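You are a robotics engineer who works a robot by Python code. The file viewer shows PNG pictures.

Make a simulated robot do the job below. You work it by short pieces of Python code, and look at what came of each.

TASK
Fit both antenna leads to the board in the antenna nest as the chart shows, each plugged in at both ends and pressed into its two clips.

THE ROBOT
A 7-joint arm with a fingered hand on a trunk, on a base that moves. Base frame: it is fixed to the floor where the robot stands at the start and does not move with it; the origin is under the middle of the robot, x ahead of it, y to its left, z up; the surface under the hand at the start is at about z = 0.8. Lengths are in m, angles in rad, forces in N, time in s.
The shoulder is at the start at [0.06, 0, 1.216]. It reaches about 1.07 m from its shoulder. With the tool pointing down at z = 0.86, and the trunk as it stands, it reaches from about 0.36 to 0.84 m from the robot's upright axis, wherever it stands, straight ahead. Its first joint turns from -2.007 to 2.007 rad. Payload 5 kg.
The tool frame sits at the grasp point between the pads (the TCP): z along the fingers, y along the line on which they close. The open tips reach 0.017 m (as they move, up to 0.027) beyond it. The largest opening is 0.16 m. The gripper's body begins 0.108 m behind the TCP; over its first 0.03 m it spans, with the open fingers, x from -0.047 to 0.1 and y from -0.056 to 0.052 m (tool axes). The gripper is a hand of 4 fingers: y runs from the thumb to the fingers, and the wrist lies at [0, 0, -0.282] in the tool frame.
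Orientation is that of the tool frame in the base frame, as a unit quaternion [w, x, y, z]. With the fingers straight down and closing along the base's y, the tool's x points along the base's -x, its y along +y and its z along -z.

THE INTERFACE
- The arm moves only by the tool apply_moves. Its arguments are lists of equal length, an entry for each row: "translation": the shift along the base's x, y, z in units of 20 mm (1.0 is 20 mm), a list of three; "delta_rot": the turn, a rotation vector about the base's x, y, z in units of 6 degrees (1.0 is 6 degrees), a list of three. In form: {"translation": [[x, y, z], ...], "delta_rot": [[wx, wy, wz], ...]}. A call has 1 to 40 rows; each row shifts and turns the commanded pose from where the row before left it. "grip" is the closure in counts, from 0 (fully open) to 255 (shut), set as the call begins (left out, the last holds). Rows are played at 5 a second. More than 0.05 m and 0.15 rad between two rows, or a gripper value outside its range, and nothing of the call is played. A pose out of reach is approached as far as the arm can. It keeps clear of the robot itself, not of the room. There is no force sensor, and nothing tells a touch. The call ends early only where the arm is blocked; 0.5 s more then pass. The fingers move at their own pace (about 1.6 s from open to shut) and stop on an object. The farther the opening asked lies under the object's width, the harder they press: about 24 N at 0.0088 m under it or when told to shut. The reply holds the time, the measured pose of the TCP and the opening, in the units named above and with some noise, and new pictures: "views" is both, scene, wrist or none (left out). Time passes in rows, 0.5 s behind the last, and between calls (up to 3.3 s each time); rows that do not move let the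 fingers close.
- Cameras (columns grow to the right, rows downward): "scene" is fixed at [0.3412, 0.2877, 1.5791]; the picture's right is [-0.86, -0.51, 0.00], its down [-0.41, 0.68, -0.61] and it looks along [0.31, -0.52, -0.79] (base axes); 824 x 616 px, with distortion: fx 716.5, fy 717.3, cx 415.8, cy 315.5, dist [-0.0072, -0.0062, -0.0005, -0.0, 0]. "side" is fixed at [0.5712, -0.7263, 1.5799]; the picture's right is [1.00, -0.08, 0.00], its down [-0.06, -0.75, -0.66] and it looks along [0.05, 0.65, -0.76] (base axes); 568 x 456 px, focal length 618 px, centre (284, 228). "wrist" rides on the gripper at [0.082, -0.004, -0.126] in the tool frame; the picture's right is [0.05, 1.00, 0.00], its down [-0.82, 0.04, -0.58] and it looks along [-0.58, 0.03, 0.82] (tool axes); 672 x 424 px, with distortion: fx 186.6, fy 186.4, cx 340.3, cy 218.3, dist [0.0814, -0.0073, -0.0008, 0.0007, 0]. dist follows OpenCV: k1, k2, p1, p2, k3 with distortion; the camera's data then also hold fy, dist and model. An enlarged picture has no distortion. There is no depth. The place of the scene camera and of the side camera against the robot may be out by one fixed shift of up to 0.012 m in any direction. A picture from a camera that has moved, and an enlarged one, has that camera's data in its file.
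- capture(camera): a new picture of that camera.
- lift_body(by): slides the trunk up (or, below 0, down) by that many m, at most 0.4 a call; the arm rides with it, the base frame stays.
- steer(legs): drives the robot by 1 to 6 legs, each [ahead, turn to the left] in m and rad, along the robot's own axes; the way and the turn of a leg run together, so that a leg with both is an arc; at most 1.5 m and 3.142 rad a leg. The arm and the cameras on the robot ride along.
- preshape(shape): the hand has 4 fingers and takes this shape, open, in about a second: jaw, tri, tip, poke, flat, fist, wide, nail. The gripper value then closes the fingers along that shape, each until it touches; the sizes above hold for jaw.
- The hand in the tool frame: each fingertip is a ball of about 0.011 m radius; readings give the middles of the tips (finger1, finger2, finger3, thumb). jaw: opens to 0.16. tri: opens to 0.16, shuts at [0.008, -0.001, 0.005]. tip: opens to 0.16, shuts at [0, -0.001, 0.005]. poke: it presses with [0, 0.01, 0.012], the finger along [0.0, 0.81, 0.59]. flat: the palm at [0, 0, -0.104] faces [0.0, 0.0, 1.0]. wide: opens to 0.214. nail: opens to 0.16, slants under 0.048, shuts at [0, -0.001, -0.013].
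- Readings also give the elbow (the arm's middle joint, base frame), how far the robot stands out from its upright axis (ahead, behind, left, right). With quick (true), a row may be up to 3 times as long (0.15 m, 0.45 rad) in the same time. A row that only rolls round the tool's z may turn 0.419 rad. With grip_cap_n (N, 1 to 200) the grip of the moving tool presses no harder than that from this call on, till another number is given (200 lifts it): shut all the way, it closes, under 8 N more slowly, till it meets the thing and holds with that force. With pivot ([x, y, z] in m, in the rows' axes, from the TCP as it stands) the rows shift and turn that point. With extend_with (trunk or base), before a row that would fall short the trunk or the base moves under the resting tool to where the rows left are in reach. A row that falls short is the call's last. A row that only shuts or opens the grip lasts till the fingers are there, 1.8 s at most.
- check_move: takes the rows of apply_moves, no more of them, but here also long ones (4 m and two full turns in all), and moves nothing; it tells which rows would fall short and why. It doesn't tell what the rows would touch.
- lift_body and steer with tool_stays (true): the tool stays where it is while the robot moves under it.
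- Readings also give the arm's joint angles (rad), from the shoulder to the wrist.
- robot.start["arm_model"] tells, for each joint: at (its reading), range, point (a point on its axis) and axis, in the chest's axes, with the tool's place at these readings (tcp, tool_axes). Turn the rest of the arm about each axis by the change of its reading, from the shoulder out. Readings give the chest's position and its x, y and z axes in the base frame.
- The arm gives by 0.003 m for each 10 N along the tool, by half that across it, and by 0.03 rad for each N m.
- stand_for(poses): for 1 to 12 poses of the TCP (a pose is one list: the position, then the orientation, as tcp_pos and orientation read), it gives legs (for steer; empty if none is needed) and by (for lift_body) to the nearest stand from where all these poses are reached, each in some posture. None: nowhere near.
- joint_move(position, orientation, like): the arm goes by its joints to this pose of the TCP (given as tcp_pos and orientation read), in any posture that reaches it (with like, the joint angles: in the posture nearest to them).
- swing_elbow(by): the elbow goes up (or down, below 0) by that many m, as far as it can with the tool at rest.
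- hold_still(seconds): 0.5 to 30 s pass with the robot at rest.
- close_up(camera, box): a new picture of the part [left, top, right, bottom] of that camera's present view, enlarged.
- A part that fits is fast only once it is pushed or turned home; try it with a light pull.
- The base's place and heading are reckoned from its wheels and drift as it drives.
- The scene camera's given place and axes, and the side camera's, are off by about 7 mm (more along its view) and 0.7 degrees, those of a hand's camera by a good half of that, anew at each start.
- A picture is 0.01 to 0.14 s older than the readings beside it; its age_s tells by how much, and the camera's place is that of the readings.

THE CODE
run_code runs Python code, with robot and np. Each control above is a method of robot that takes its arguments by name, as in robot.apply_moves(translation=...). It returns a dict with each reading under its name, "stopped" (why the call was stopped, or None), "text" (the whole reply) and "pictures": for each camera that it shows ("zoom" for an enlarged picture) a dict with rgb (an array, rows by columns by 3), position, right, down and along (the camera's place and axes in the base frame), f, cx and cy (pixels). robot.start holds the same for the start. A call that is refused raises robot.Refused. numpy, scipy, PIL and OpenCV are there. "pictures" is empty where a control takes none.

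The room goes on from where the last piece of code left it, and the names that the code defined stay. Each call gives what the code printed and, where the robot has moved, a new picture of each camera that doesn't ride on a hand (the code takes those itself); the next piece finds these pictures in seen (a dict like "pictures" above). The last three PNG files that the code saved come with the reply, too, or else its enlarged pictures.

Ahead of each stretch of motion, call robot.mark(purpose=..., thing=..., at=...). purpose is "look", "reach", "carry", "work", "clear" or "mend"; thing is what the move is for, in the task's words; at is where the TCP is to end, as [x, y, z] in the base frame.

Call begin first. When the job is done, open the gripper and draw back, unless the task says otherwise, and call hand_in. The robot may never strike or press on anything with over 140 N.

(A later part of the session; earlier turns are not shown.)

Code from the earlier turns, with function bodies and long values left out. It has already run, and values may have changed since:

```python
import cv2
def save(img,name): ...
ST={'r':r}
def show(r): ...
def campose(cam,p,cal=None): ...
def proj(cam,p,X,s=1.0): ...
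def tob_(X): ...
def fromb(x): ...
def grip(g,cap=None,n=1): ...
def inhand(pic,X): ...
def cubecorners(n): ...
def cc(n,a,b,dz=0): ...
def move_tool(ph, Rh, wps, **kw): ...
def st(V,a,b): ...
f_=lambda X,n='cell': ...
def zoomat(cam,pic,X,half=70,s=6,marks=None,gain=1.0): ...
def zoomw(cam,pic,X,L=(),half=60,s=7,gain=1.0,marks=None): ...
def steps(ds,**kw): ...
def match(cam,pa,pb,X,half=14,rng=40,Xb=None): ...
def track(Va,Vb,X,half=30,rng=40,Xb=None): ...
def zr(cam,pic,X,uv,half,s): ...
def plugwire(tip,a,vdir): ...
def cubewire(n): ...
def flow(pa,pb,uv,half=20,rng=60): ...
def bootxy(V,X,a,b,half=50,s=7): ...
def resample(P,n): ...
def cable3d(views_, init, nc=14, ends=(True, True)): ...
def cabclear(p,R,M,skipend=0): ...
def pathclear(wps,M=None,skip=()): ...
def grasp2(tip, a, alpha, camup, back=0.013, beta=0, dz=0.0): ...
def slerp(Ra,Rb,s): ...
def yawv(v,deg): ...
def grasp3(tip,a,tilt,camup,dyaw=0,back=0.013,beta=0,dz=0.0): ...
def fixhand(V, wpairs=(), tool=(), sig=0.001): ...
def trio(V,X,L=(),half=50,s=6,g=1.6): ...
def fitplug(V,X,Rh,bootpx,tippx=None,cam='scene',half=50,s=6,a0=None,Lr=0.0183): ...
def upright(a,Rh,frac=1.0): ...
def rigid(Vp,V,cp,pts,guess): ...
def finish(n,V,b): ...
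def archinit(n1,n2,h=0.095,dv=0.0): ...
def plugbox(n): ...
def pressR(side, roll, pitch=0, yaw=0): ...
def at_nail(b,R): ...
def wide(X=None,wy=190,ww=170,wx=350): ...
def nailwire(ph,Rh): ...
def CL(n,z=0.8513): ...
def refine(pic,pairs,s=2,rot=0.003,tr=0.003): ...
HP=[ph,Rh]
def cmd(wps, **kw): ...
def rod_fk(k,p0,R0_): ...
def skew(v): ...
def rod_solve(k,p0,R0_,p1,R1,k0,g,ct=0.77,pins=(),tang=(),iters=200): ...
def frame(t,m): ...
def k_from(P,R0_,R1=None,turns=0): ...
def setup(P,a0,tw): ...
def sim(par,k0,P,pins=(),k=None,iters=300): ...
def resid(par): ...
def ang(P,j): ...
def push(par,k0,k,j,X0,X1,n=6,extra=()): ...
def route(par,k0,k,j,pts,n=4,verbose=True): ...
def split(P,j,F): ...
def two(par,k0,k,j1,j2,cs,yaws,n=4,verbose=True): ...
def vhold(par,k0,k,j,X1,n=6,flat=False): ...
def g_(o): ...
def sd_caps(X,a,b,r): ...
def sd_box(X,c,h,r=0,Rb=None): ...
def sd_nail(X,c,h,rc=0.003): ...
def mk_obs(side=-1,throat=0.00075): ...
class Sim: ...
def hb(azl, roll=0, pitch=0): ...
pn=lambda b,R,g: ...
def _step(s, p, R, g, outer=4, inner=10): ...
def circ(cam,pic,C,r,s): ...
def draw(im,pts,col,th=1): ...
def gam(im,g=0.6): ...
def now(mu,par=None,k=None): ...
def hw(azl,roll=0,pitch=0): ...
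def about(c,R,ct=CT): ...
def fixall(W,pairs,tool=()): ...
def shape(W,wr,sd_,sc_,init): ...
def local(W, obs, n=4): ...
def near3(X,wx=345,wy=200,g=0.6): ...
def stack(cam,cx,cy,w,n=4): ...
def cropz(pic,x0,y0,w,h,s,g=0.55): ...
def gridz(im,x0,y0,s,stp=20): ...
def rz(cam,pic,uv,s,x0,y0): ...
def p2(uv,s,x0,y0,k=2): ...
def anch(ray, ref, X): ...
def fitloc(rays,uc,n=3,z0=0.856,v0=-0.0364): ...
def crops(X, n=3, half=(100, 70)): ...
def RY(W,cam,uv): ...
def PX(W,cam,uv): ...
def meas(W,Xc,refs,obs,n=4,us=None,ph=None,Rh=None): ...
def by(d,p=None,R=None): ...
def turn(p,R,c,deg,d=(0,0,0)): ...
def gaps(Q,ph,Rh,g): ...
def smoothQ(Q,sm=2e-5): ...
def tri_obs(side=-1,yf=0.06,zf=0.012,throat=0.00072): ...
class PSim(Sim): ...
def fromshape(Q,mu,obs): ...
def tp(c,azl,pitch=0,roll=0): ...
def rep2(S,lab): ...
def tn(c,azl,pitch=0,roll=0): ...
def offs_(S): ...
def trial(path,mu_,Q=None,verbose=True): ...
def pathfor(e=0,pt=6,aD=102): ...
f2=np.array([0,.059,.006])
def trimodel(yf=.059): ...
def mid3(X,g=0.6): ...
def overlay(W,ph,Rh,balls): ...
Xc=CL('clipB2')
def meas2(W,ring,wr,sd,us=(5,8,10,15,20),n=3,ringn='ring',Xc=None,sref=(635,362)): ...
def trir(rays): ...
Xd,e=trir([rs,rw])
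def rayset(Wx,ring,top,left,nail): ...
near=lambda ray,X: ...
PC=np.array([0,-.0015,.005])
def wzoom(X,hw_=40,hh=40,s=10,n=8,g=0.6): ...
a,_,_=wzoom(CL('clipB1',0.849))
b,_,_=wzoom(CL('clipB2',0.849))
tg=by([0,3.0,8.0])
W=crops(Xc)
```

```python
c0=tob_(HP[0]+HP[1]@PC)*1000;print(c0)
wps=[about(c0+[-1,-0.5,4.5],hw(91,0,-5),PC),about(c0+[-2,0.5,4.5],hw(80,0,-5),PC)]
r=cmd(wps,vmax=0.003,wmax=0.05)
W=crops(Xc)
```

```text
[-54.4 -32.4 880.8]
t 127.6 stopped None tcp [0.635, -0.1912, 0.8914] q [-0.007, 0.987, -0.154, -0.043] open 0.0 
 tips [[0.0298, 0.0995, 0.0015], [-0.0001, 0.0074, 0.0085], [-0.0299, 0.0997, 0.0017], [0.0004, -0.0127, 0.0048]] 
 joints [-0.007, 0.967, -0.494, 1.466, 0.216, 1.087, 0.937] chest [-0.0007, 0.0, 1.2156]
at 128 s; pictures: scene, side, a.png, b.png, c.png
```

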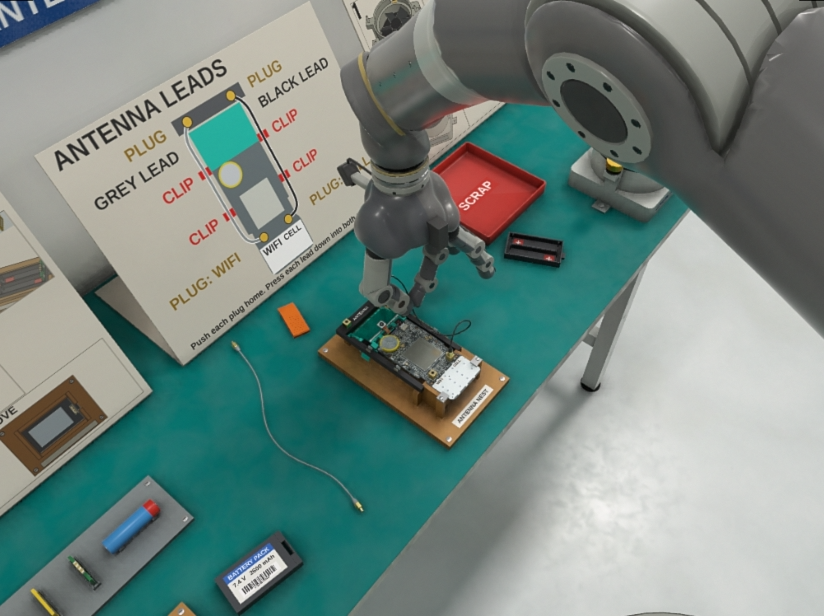

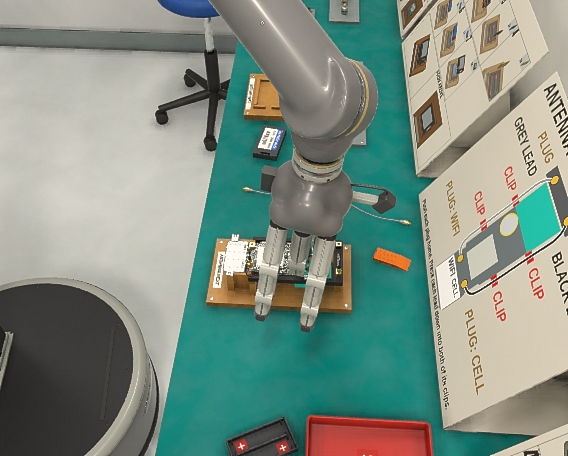

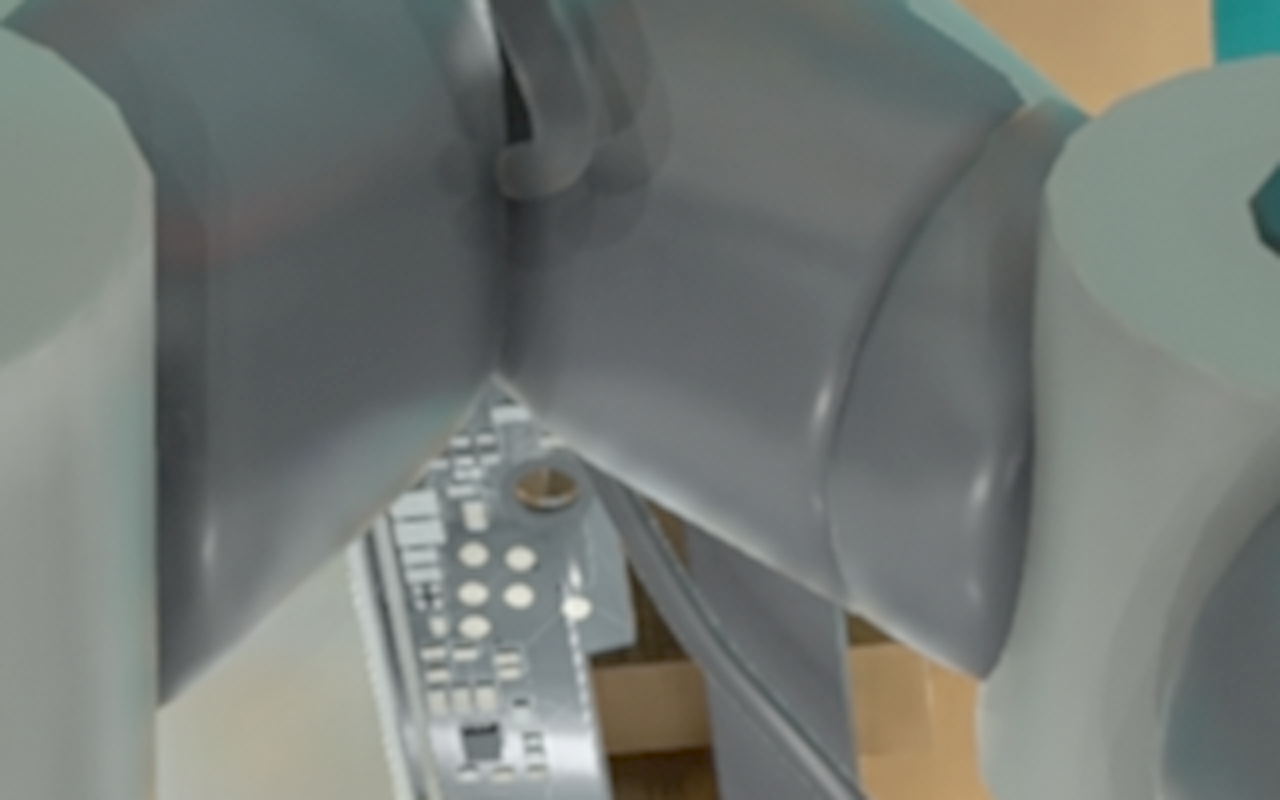

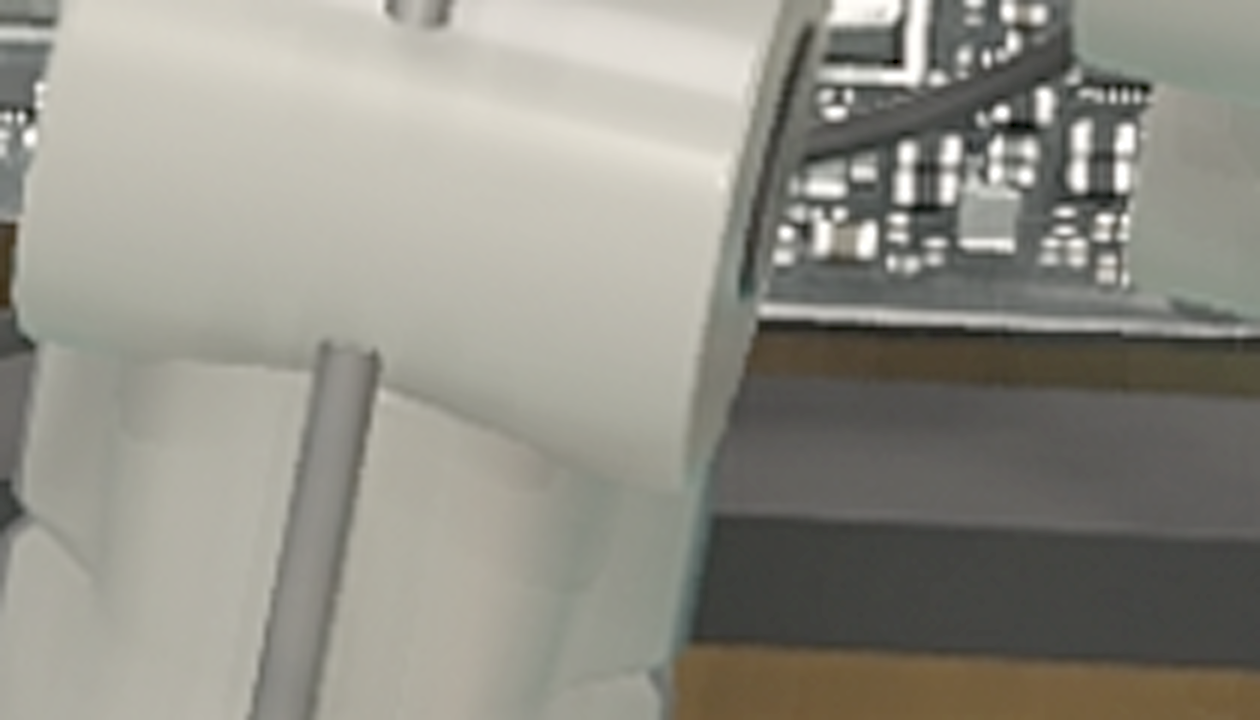

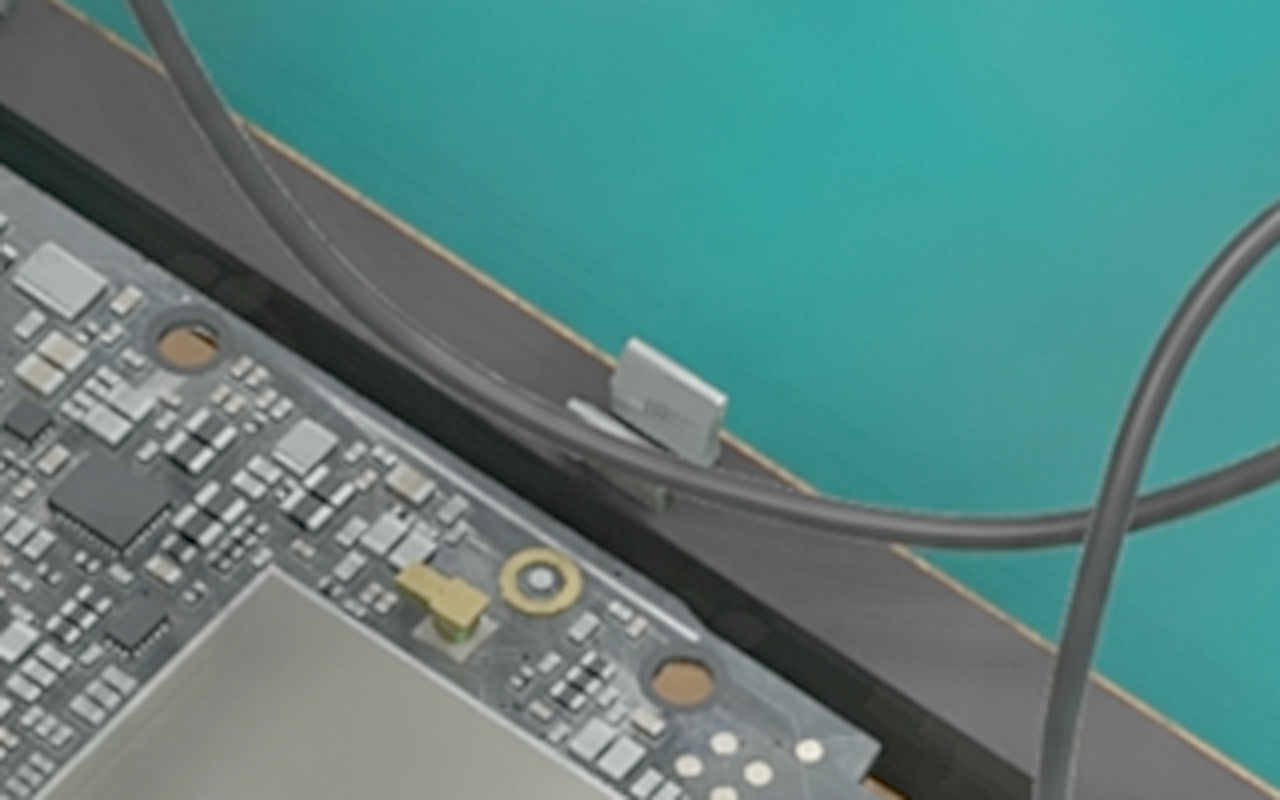

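```python
def meas3(W,Xc,rays,us,n=3):
    b=tob_(Xc);cf=fitloc(rays,b[0],n,v0=b[1],z0=0.854)
    for du in us:
        q=cf(b[0]+du/1000)[0];print(du,'dv %.1f z %.1f'%((q[1]-b[1])*1000,q[2]*1000))
    return cf
A=lambda W,cam,pts,ref,X:[anch(RY(W,cam,q),RY(W,cam,ref),X) for q in pts]
rays=A(W,'wrist',[(605,475),(650,555),(710,645),(775,725),(835,795)],(575,607),Xd)+A(W,'scene',[(250,170),(330,275),(420,355),(520,415),(620,455),(720,488),(820,514),(920,530),(1020,531)],(651,400),Xc)+A(W,'side',[(815,145),(900,122),(1000,80),(1060,48)],(635,362),Xc)
cf=meas3(W,Xc,rays,[-15,-10,-3,0,3,10,15],4)
```

```text
rms 1.05
-15 dv 1.1 z 855.5
-10 dv 3.3 z 854.8
-3 dv 5.6 z 854.3
0 dv 6.4 z 854.4
3 dv 7.0 z 854.8
10 dv 8.1 z 857.0
15 dv 8.7 z 860.2
at 128 s; pictures: none, as the robot has not moved
```

```python
r=cmd([by([0,-8,-1.0])],vmax=0.003)
W=crops(Xc)
```

```text
t 128.9 stopped None tcp [0.6349, -0.1997, 0.8889] q [-0.007, 0.987, -0.154, -0.043] open 0.0 
 tips [[0.0298, 0.0995, 0.0015], [-0.0001, 0.0074, 0.0085], [-0.0299, 0.0997, 0.0017], [0.0004, -0.0127, 0.0048]] 
 joints [0.009, 0.972, -0.492, 1.461, 0.215, 1.087, 0.925] chest [-0.0007, -0.0001, 1.2156]
at 129 s; pictures: scene, side, a.png, b.png, c.png
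```

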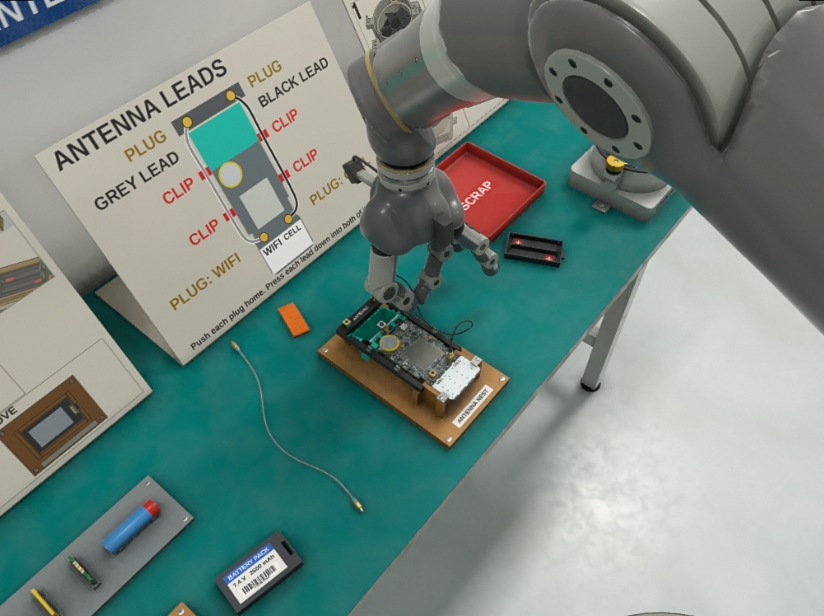

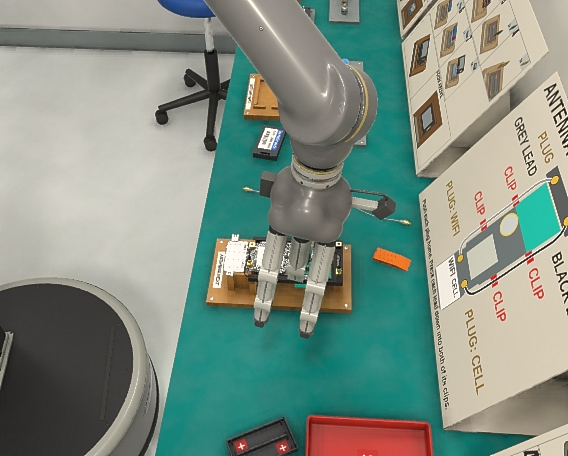

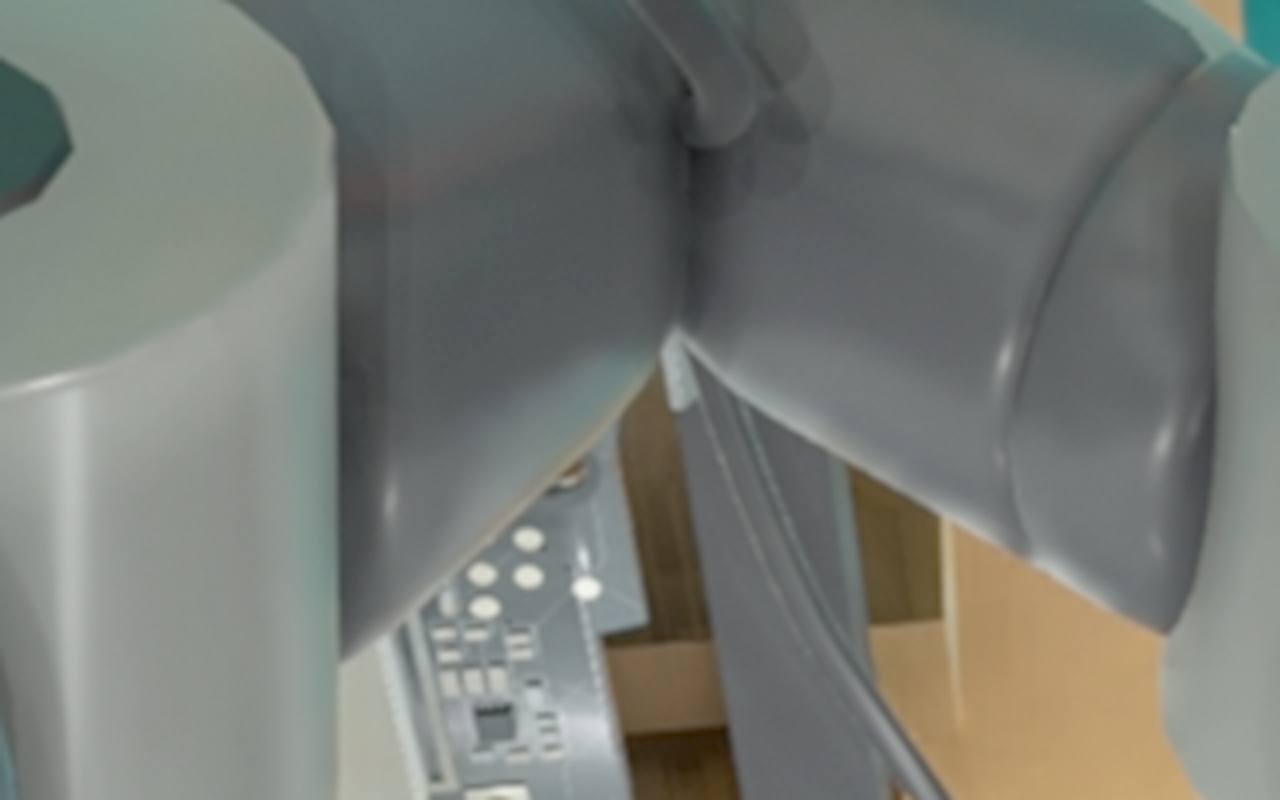

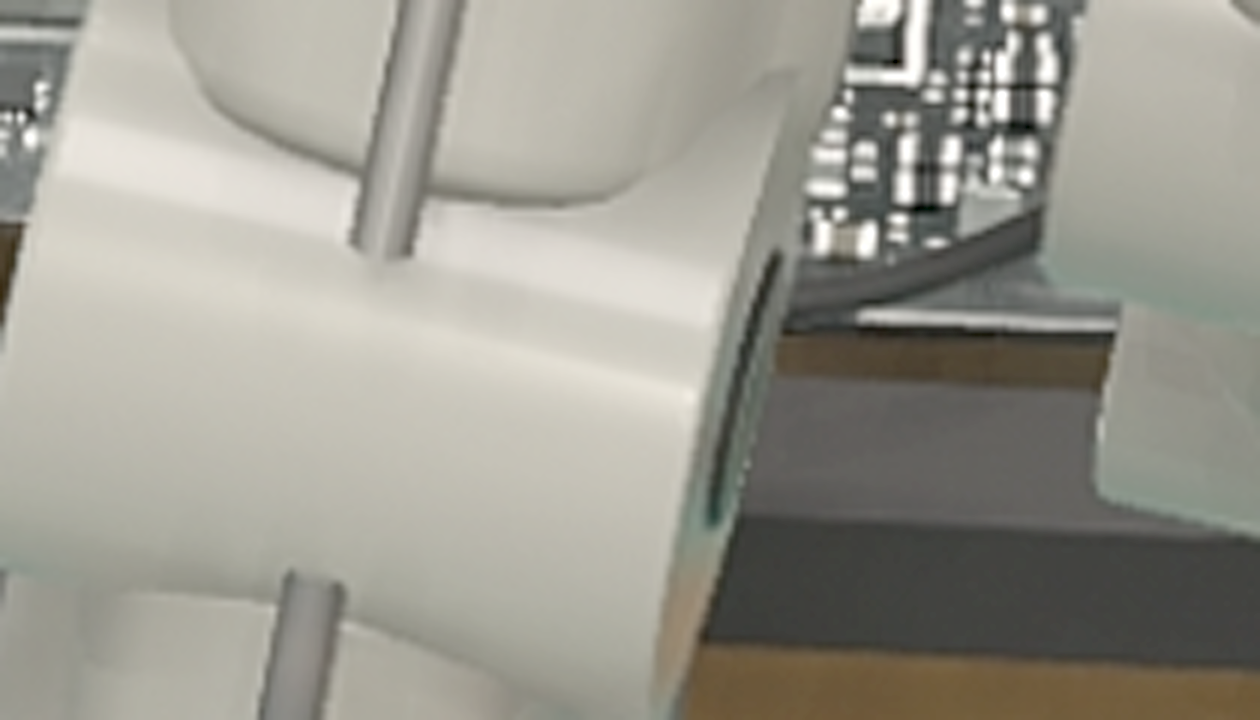

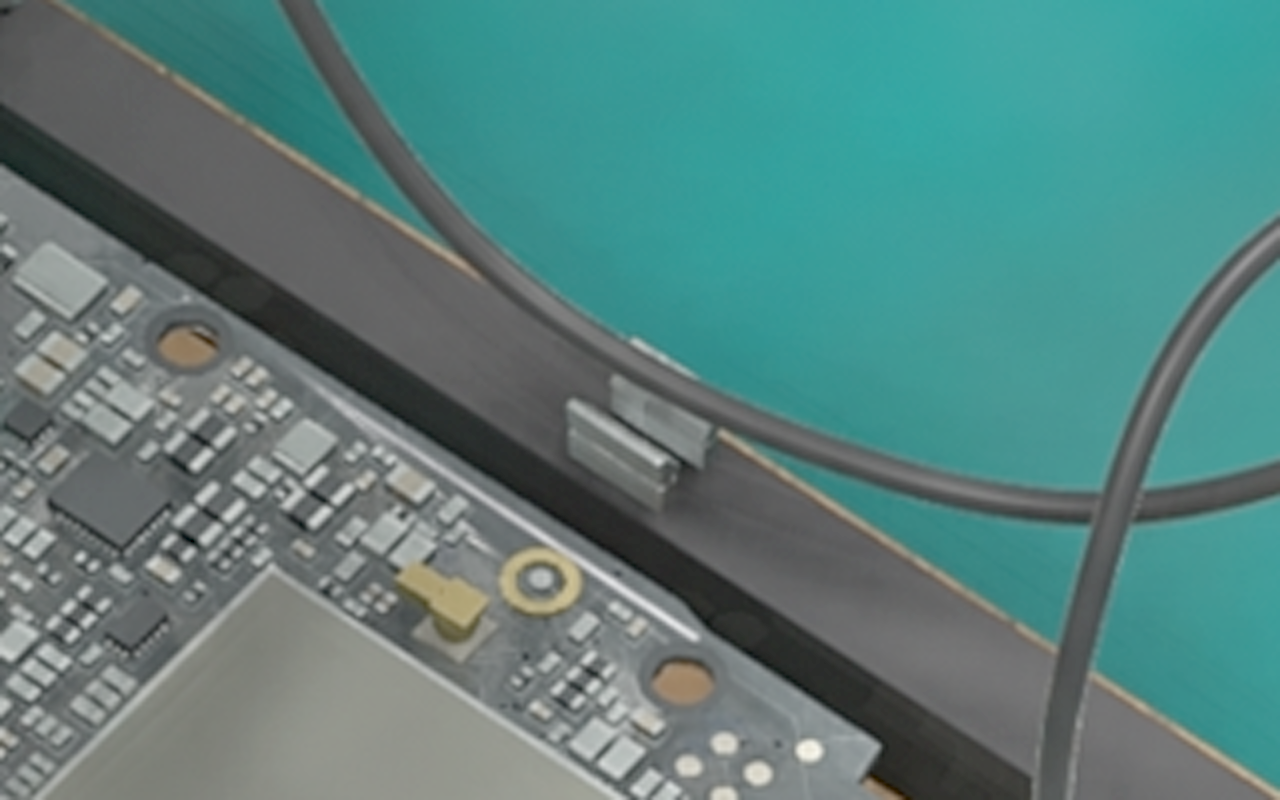

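```python
rays=A(W,'wrist',[(716,390),(745,470),(780,550),(825,635),(880,720),(928,795)],(587,587),Xd)+A(W,'scene',[(390,155),(460,245),(540,305),(620,355),(720,411),(820,452),(920,485),(1020,503)],(651,400),Xc)+A(W,'side',[(800,311),(880,289),(960,258),(1030,228)],(635,362),Xc)
cf=meas3(W,Xc,rays,[-15,-10,-3,0,3,10,15],4)
```

```text
rms 1.25
-15 dv -2.8 z 854.3
-10 dv -1.5 z 853.7
-3 dv -0.2 z 853.2
0 dv 0.2 z 853.3
3 dv 0.5 z 853.6
10 dv 1.1 z 855.8
15 dv 1.4 z 858.9
at 129 s; pictures: none, as the robot has not moved
```

```python
r=cmd([by([0,0,-9.0])],vmax=0.003)
W=crops(Xc)
```

```text
t 130.1 stopped None tcp [0.6351, -0.1994, 0.8817] q [-0.007, 0.987, -0.154, -0.043] open 0.0 
 tips [[0.0298, 0.0995, 0.0015], [-0.0001, 0.0074, 0.0085], [-0.0299, 0.0997, 0.0017], [0.0004, -0.0127, 0.0048]] 
 joints [0.012, 0.986, -0.489, 1.456, 0.225, 1.075, 0.927] chest [-0.0008, 0.0, 1.2156]
at 130 s; pictures: scene, side, a.png, b.png, c.png
```

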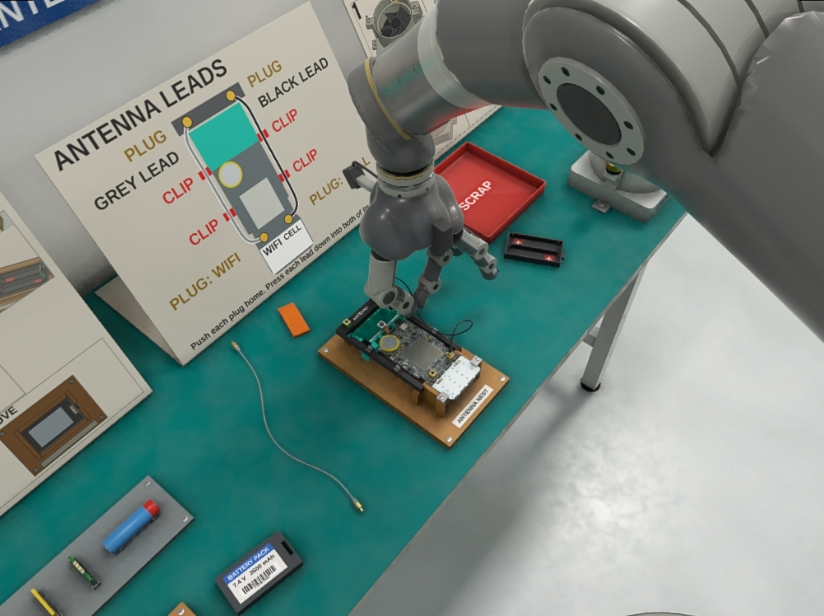

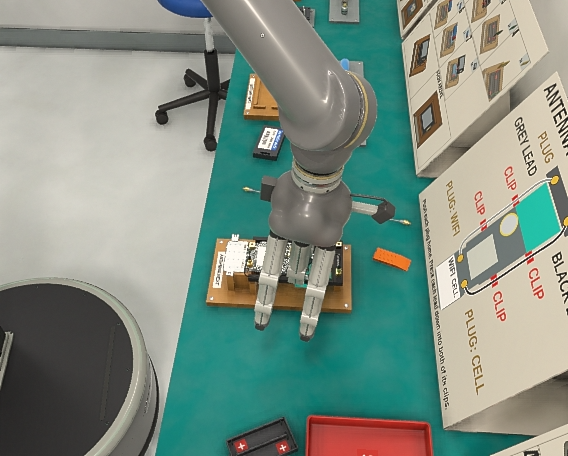

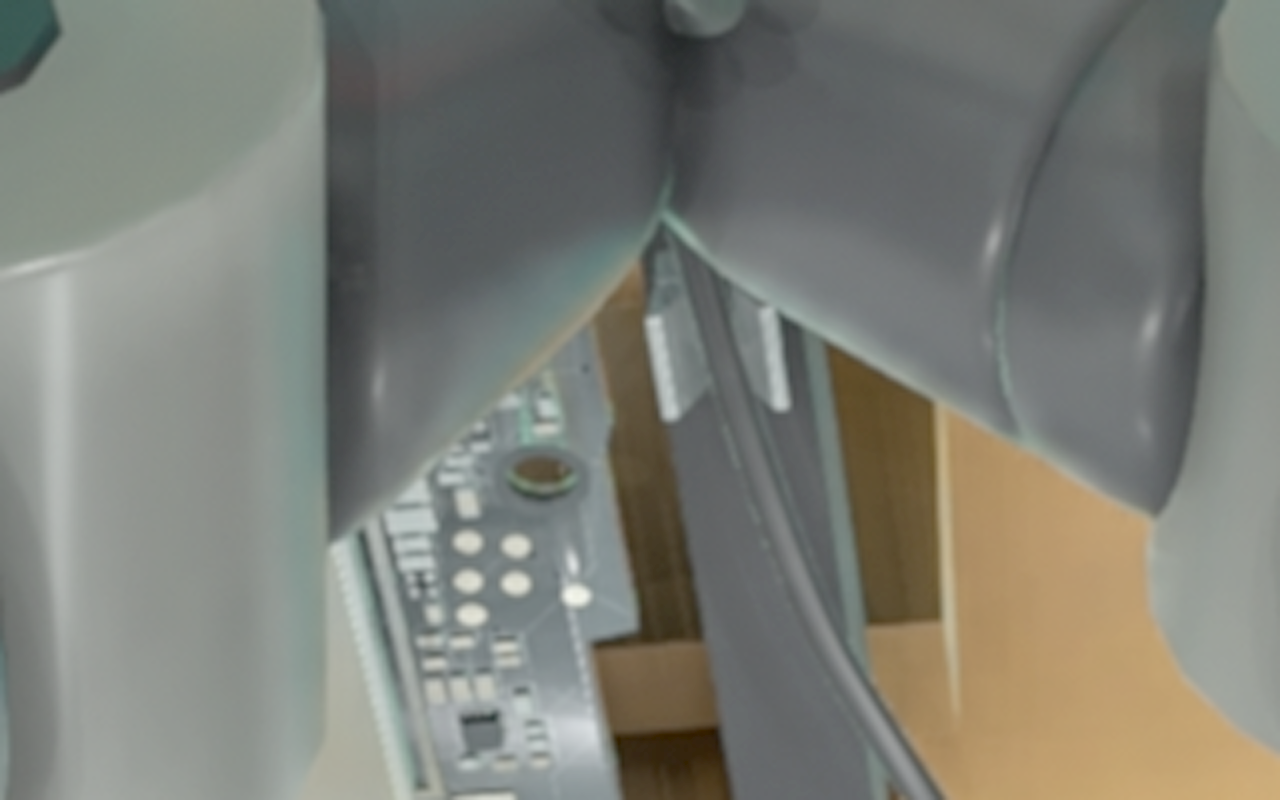

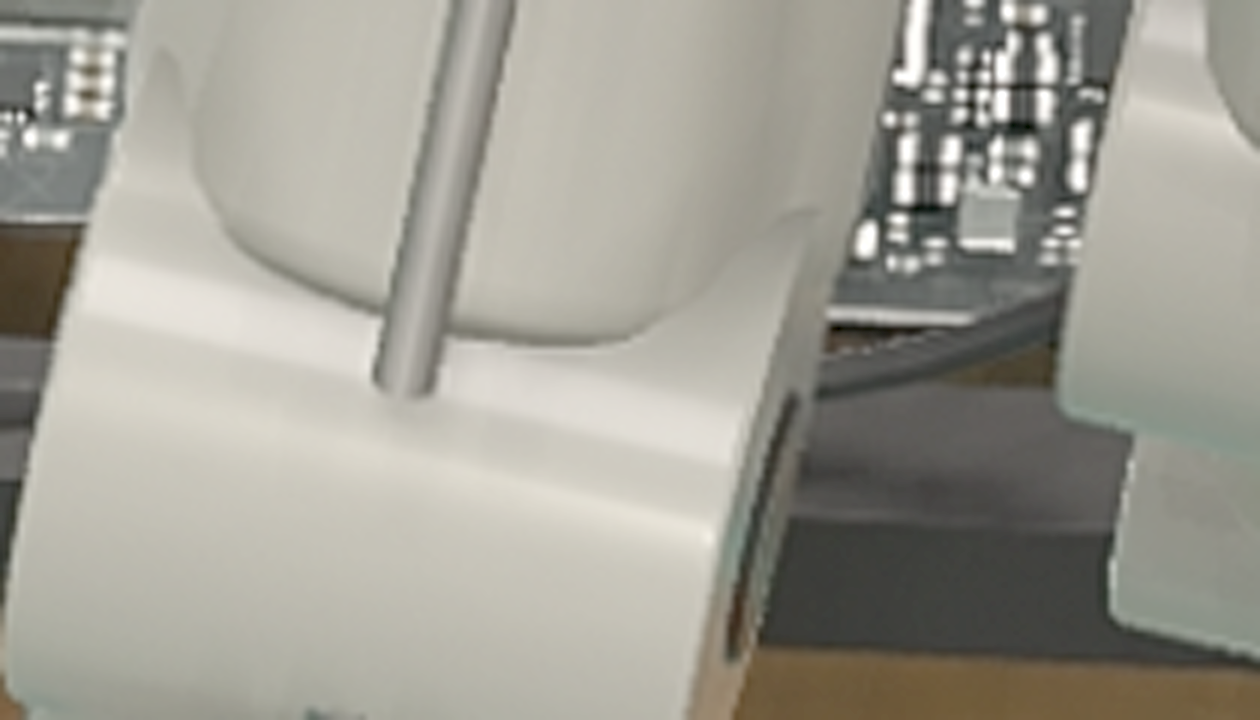

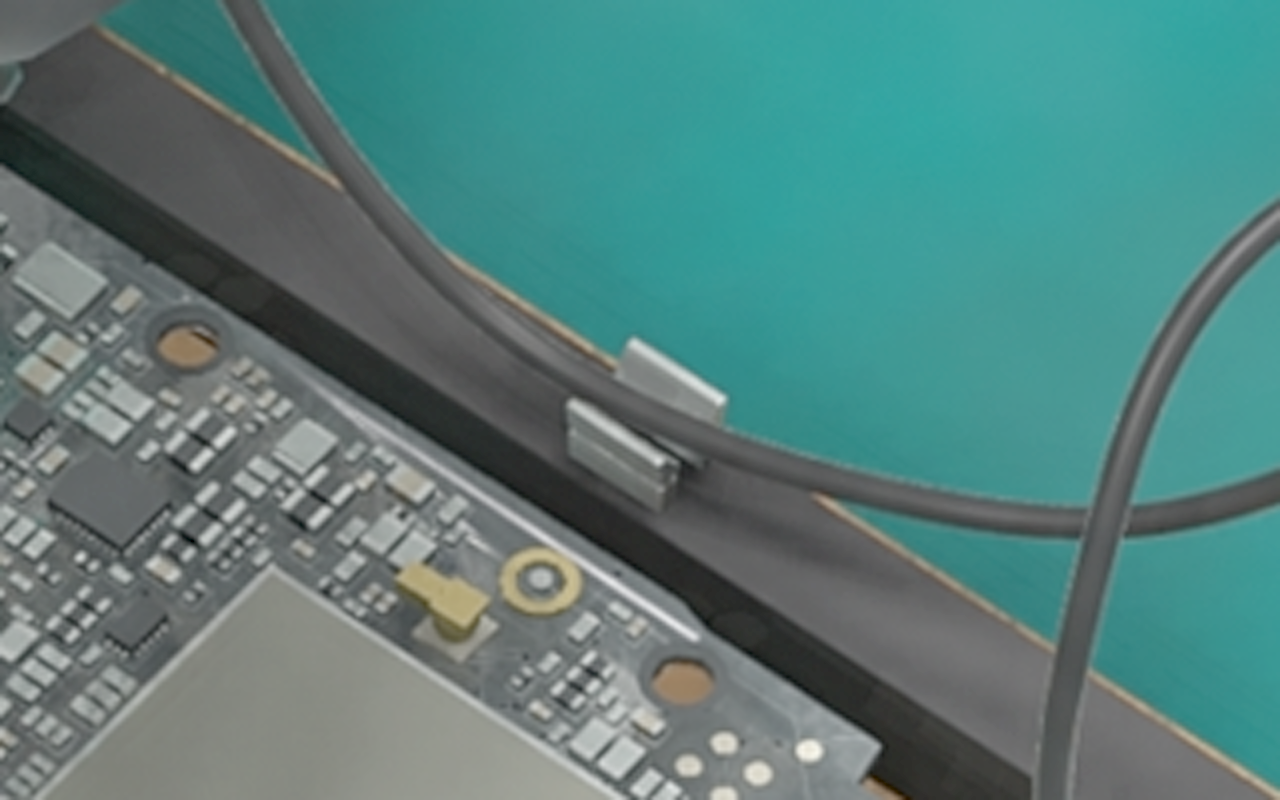

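```python
rays=A(W,'wrist',[(696,270),(712,330),(735,400),(762,480),(797,565),(840,655),(885,735),(925,795)],(718,361),Xc)+A(W,'scene',[(340,160),(420,255),(500,326),(560,364),(640,406),(720,443),(820,479),(920,505),(1020,520)],(651,400),Xc)+A(W,'side',[(830,378),(900,360),(980,333),(1050,303)],(635,362),Xc)
cf=meas3(W,Xc,rays,[-15,-10,-6,-3,0,3,6,10,15],4)
```

```text
rms 0.94
-15 dv -2.8 z 852.7
-10 dv -1.6 z 851.5
-6 dv -0.9 z 850.6
-3 dv -0.4 z 850.2
0 dv -0.0 z 849.9
3 dv 0.3 z 849.8
6 dv 0.5 z 850.2
10 dv 0.8 z 851.2
15 dv 1.2 z 853.8
at 130 s; pictures: none, as the robot has not moved
```

```python
r=robot.apply_moves(translation=[[0,0,0]]*2,delta_rot=[[0,0,0]]*2,grip=100,grip_cap_n=20);ST['r']=r;show(r)
R_=hw(91,-13,0)
tg=about([-92.2,-36,869],R_,f2)
robot.mark(purpose='reach',thing='black lead in its near clip',at=tg[0].round(4).tolist())
r=cmd([about([-84,-32,882],hw(87,0,-2),PC),about([-92.2,-44,876],hw(91,-9,0),f2),tg],vmax=0.012,wmax=0.08)
W=crops(Xc)
```

```text
t 131.5 stopped None tcp [0.6351, -0.1994, 0.8817] q [-0.007, 0.987, -0.154, -0.043] open 0.0973 
 tips [[0.0303, 0.1251, -0.0146], [0.0002, 0.0588, 0.0062], [-0.029, 0.124, -0.0141], [0.0003, -0.0608, 0.0033]] 
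 joints [0.01, 0.986, -0.489, 1.457, 0.225, 1.075, 0.927] chest [-0.0008, 0.0, 1.2156]
t 134.0 stopped None tcp [0.6074, -0.1308, 0.8627] q [0.113, 0.992, -0.06, -0.006] open 0.0974 
 tips [[0.0303, 0.1251, -0.0146], [0.0002, 0.0588, 0.0062], [-0.029, 0.124, -0.0141], [0.0003, -0.0608, 0.0033]] 
 joints [-0.319, 0.935, -0.583, 1.74, 0.236, 0.705, 1.105] chest [-0.0008, -0.0003, 1.2156]
at 134 s; pictures: scene, side, a.png, b.png, c.png
```

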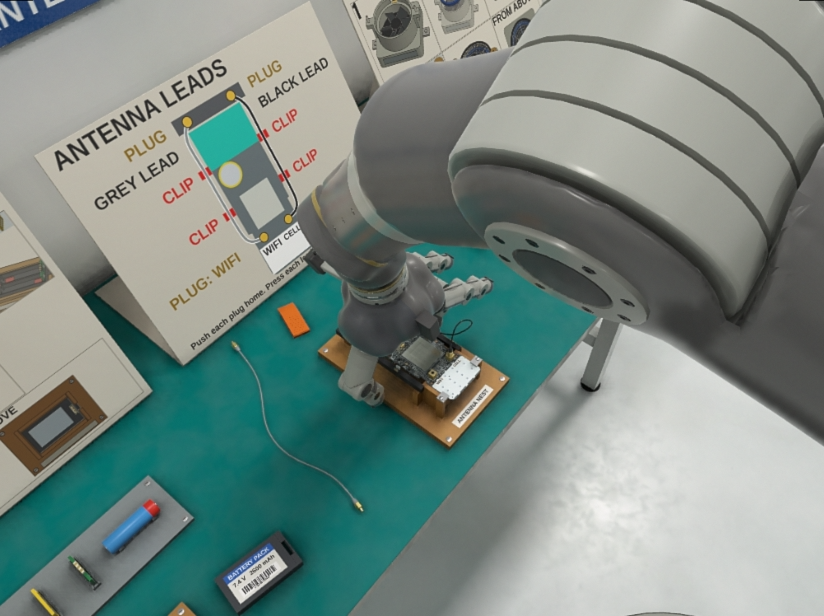

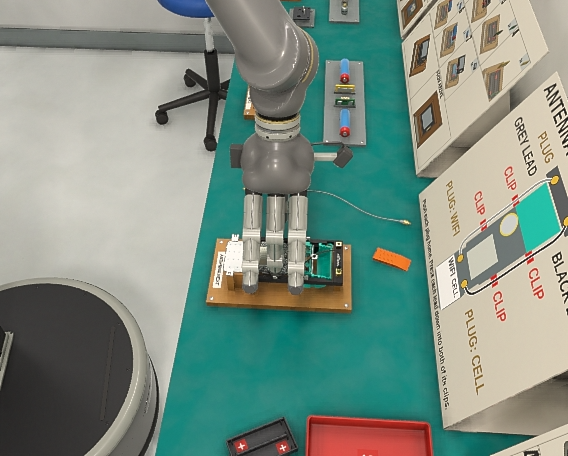

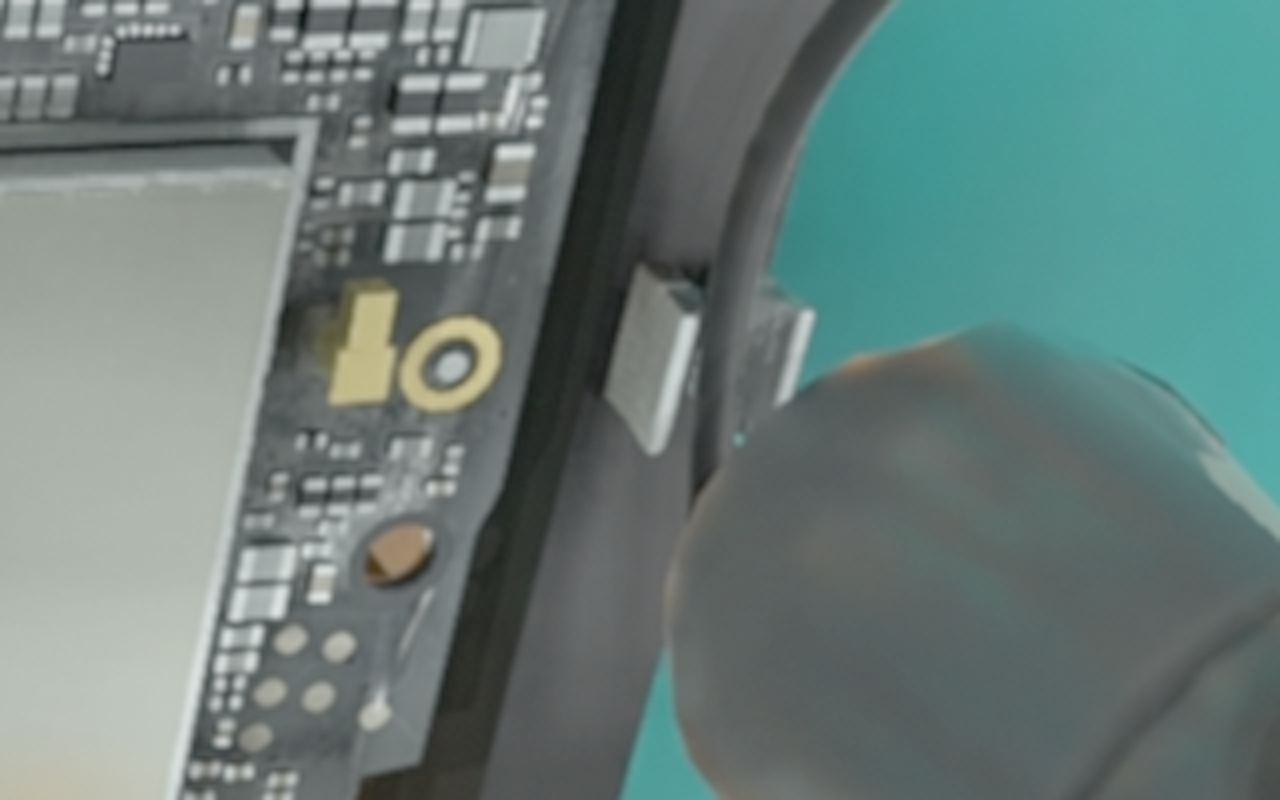

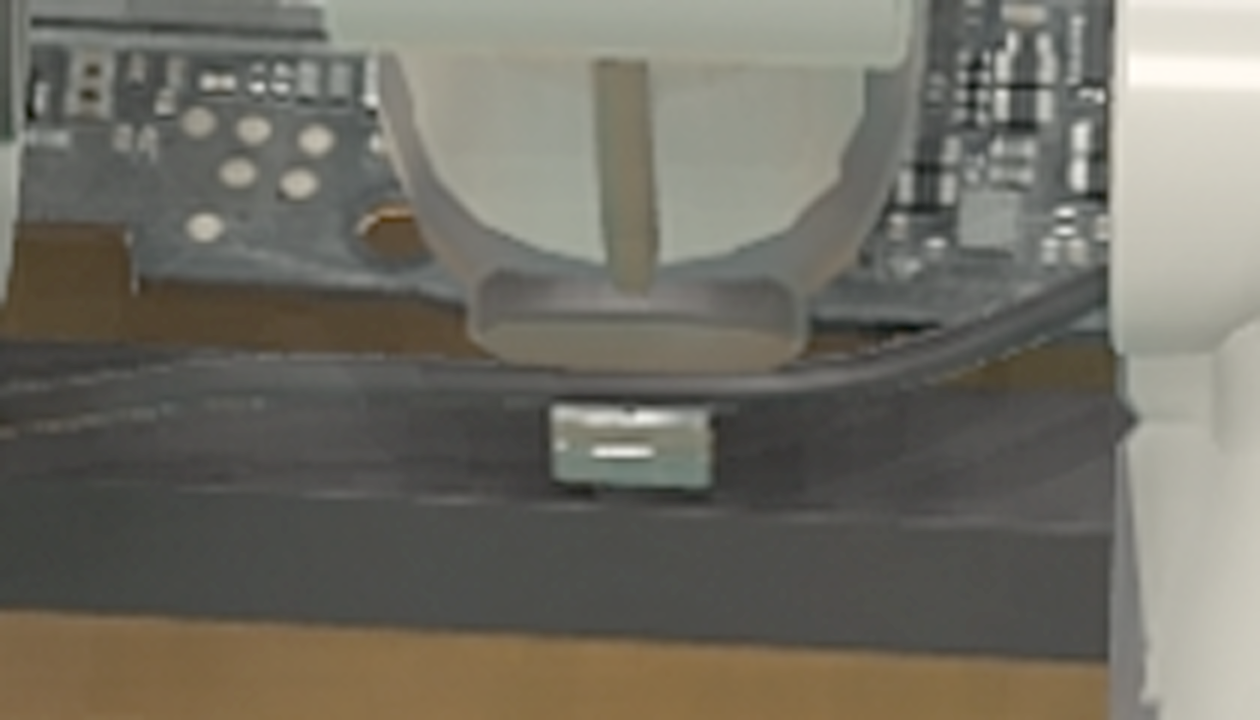

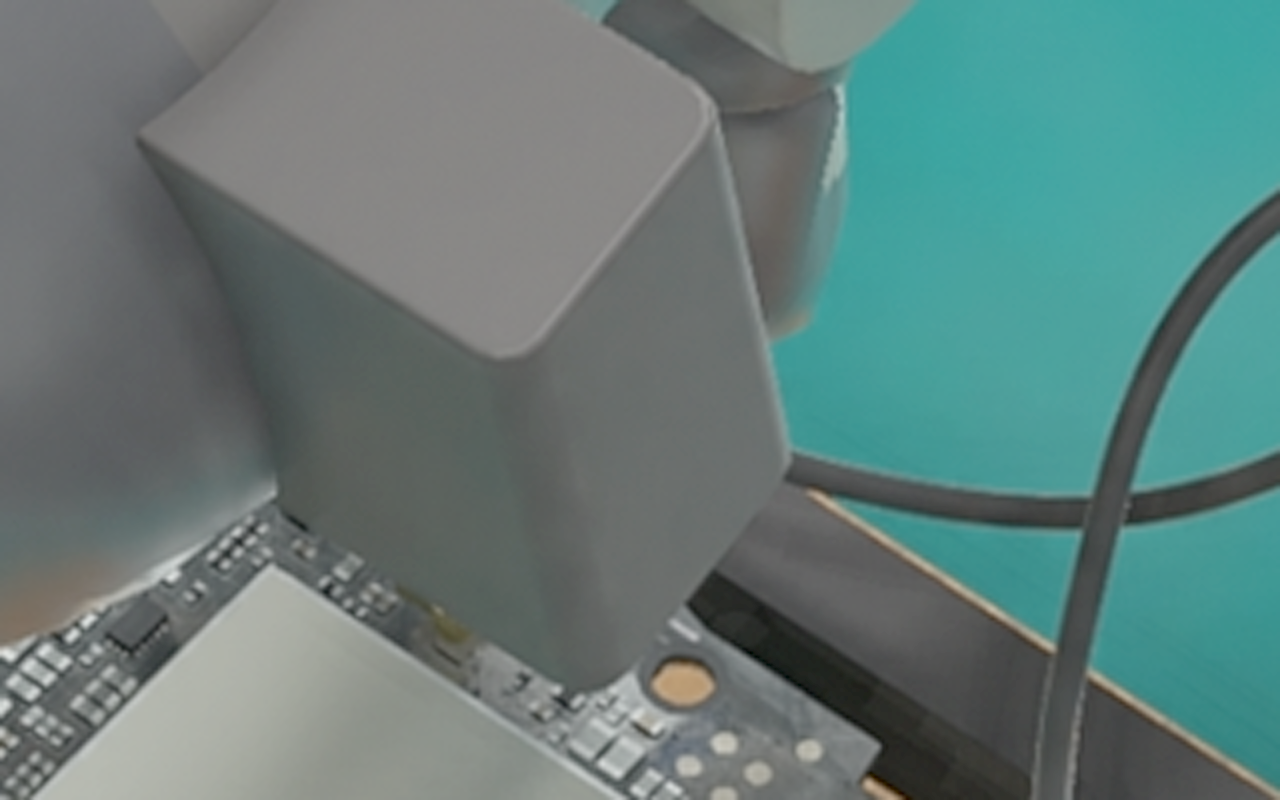

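```python
Wh=W
tg=about([-92.4,-36.3,853],R_,f2)
robot.mark(purpose='work',thing='black lead into its near clip',at=tg[0].round(4).tolist())
r=cmd([tg],vmax=0.003)
W=crops(Xc)
```

```text
t 136.0 stopped None tcp [0.6076, -0.1304, 0.8501] q [0.122, 0.991, -0.061, -0.003] open 0.0967 
 tips [[0.0303, 0.1251, -0.0146], [-0.0003, 0.0599, 0.0053], [-0.029, 0.124, -0.0141], [0.0003, -0.0608, 0.0033]] 
 joints [-0.332, 0.967, -0.585, 1.733, 0.246, 0.681, 1.126] chest [-0.0014, 0.0003, 1.2158]
at 136 s; pictures: scene, side, a.png, b.png, c.png
```

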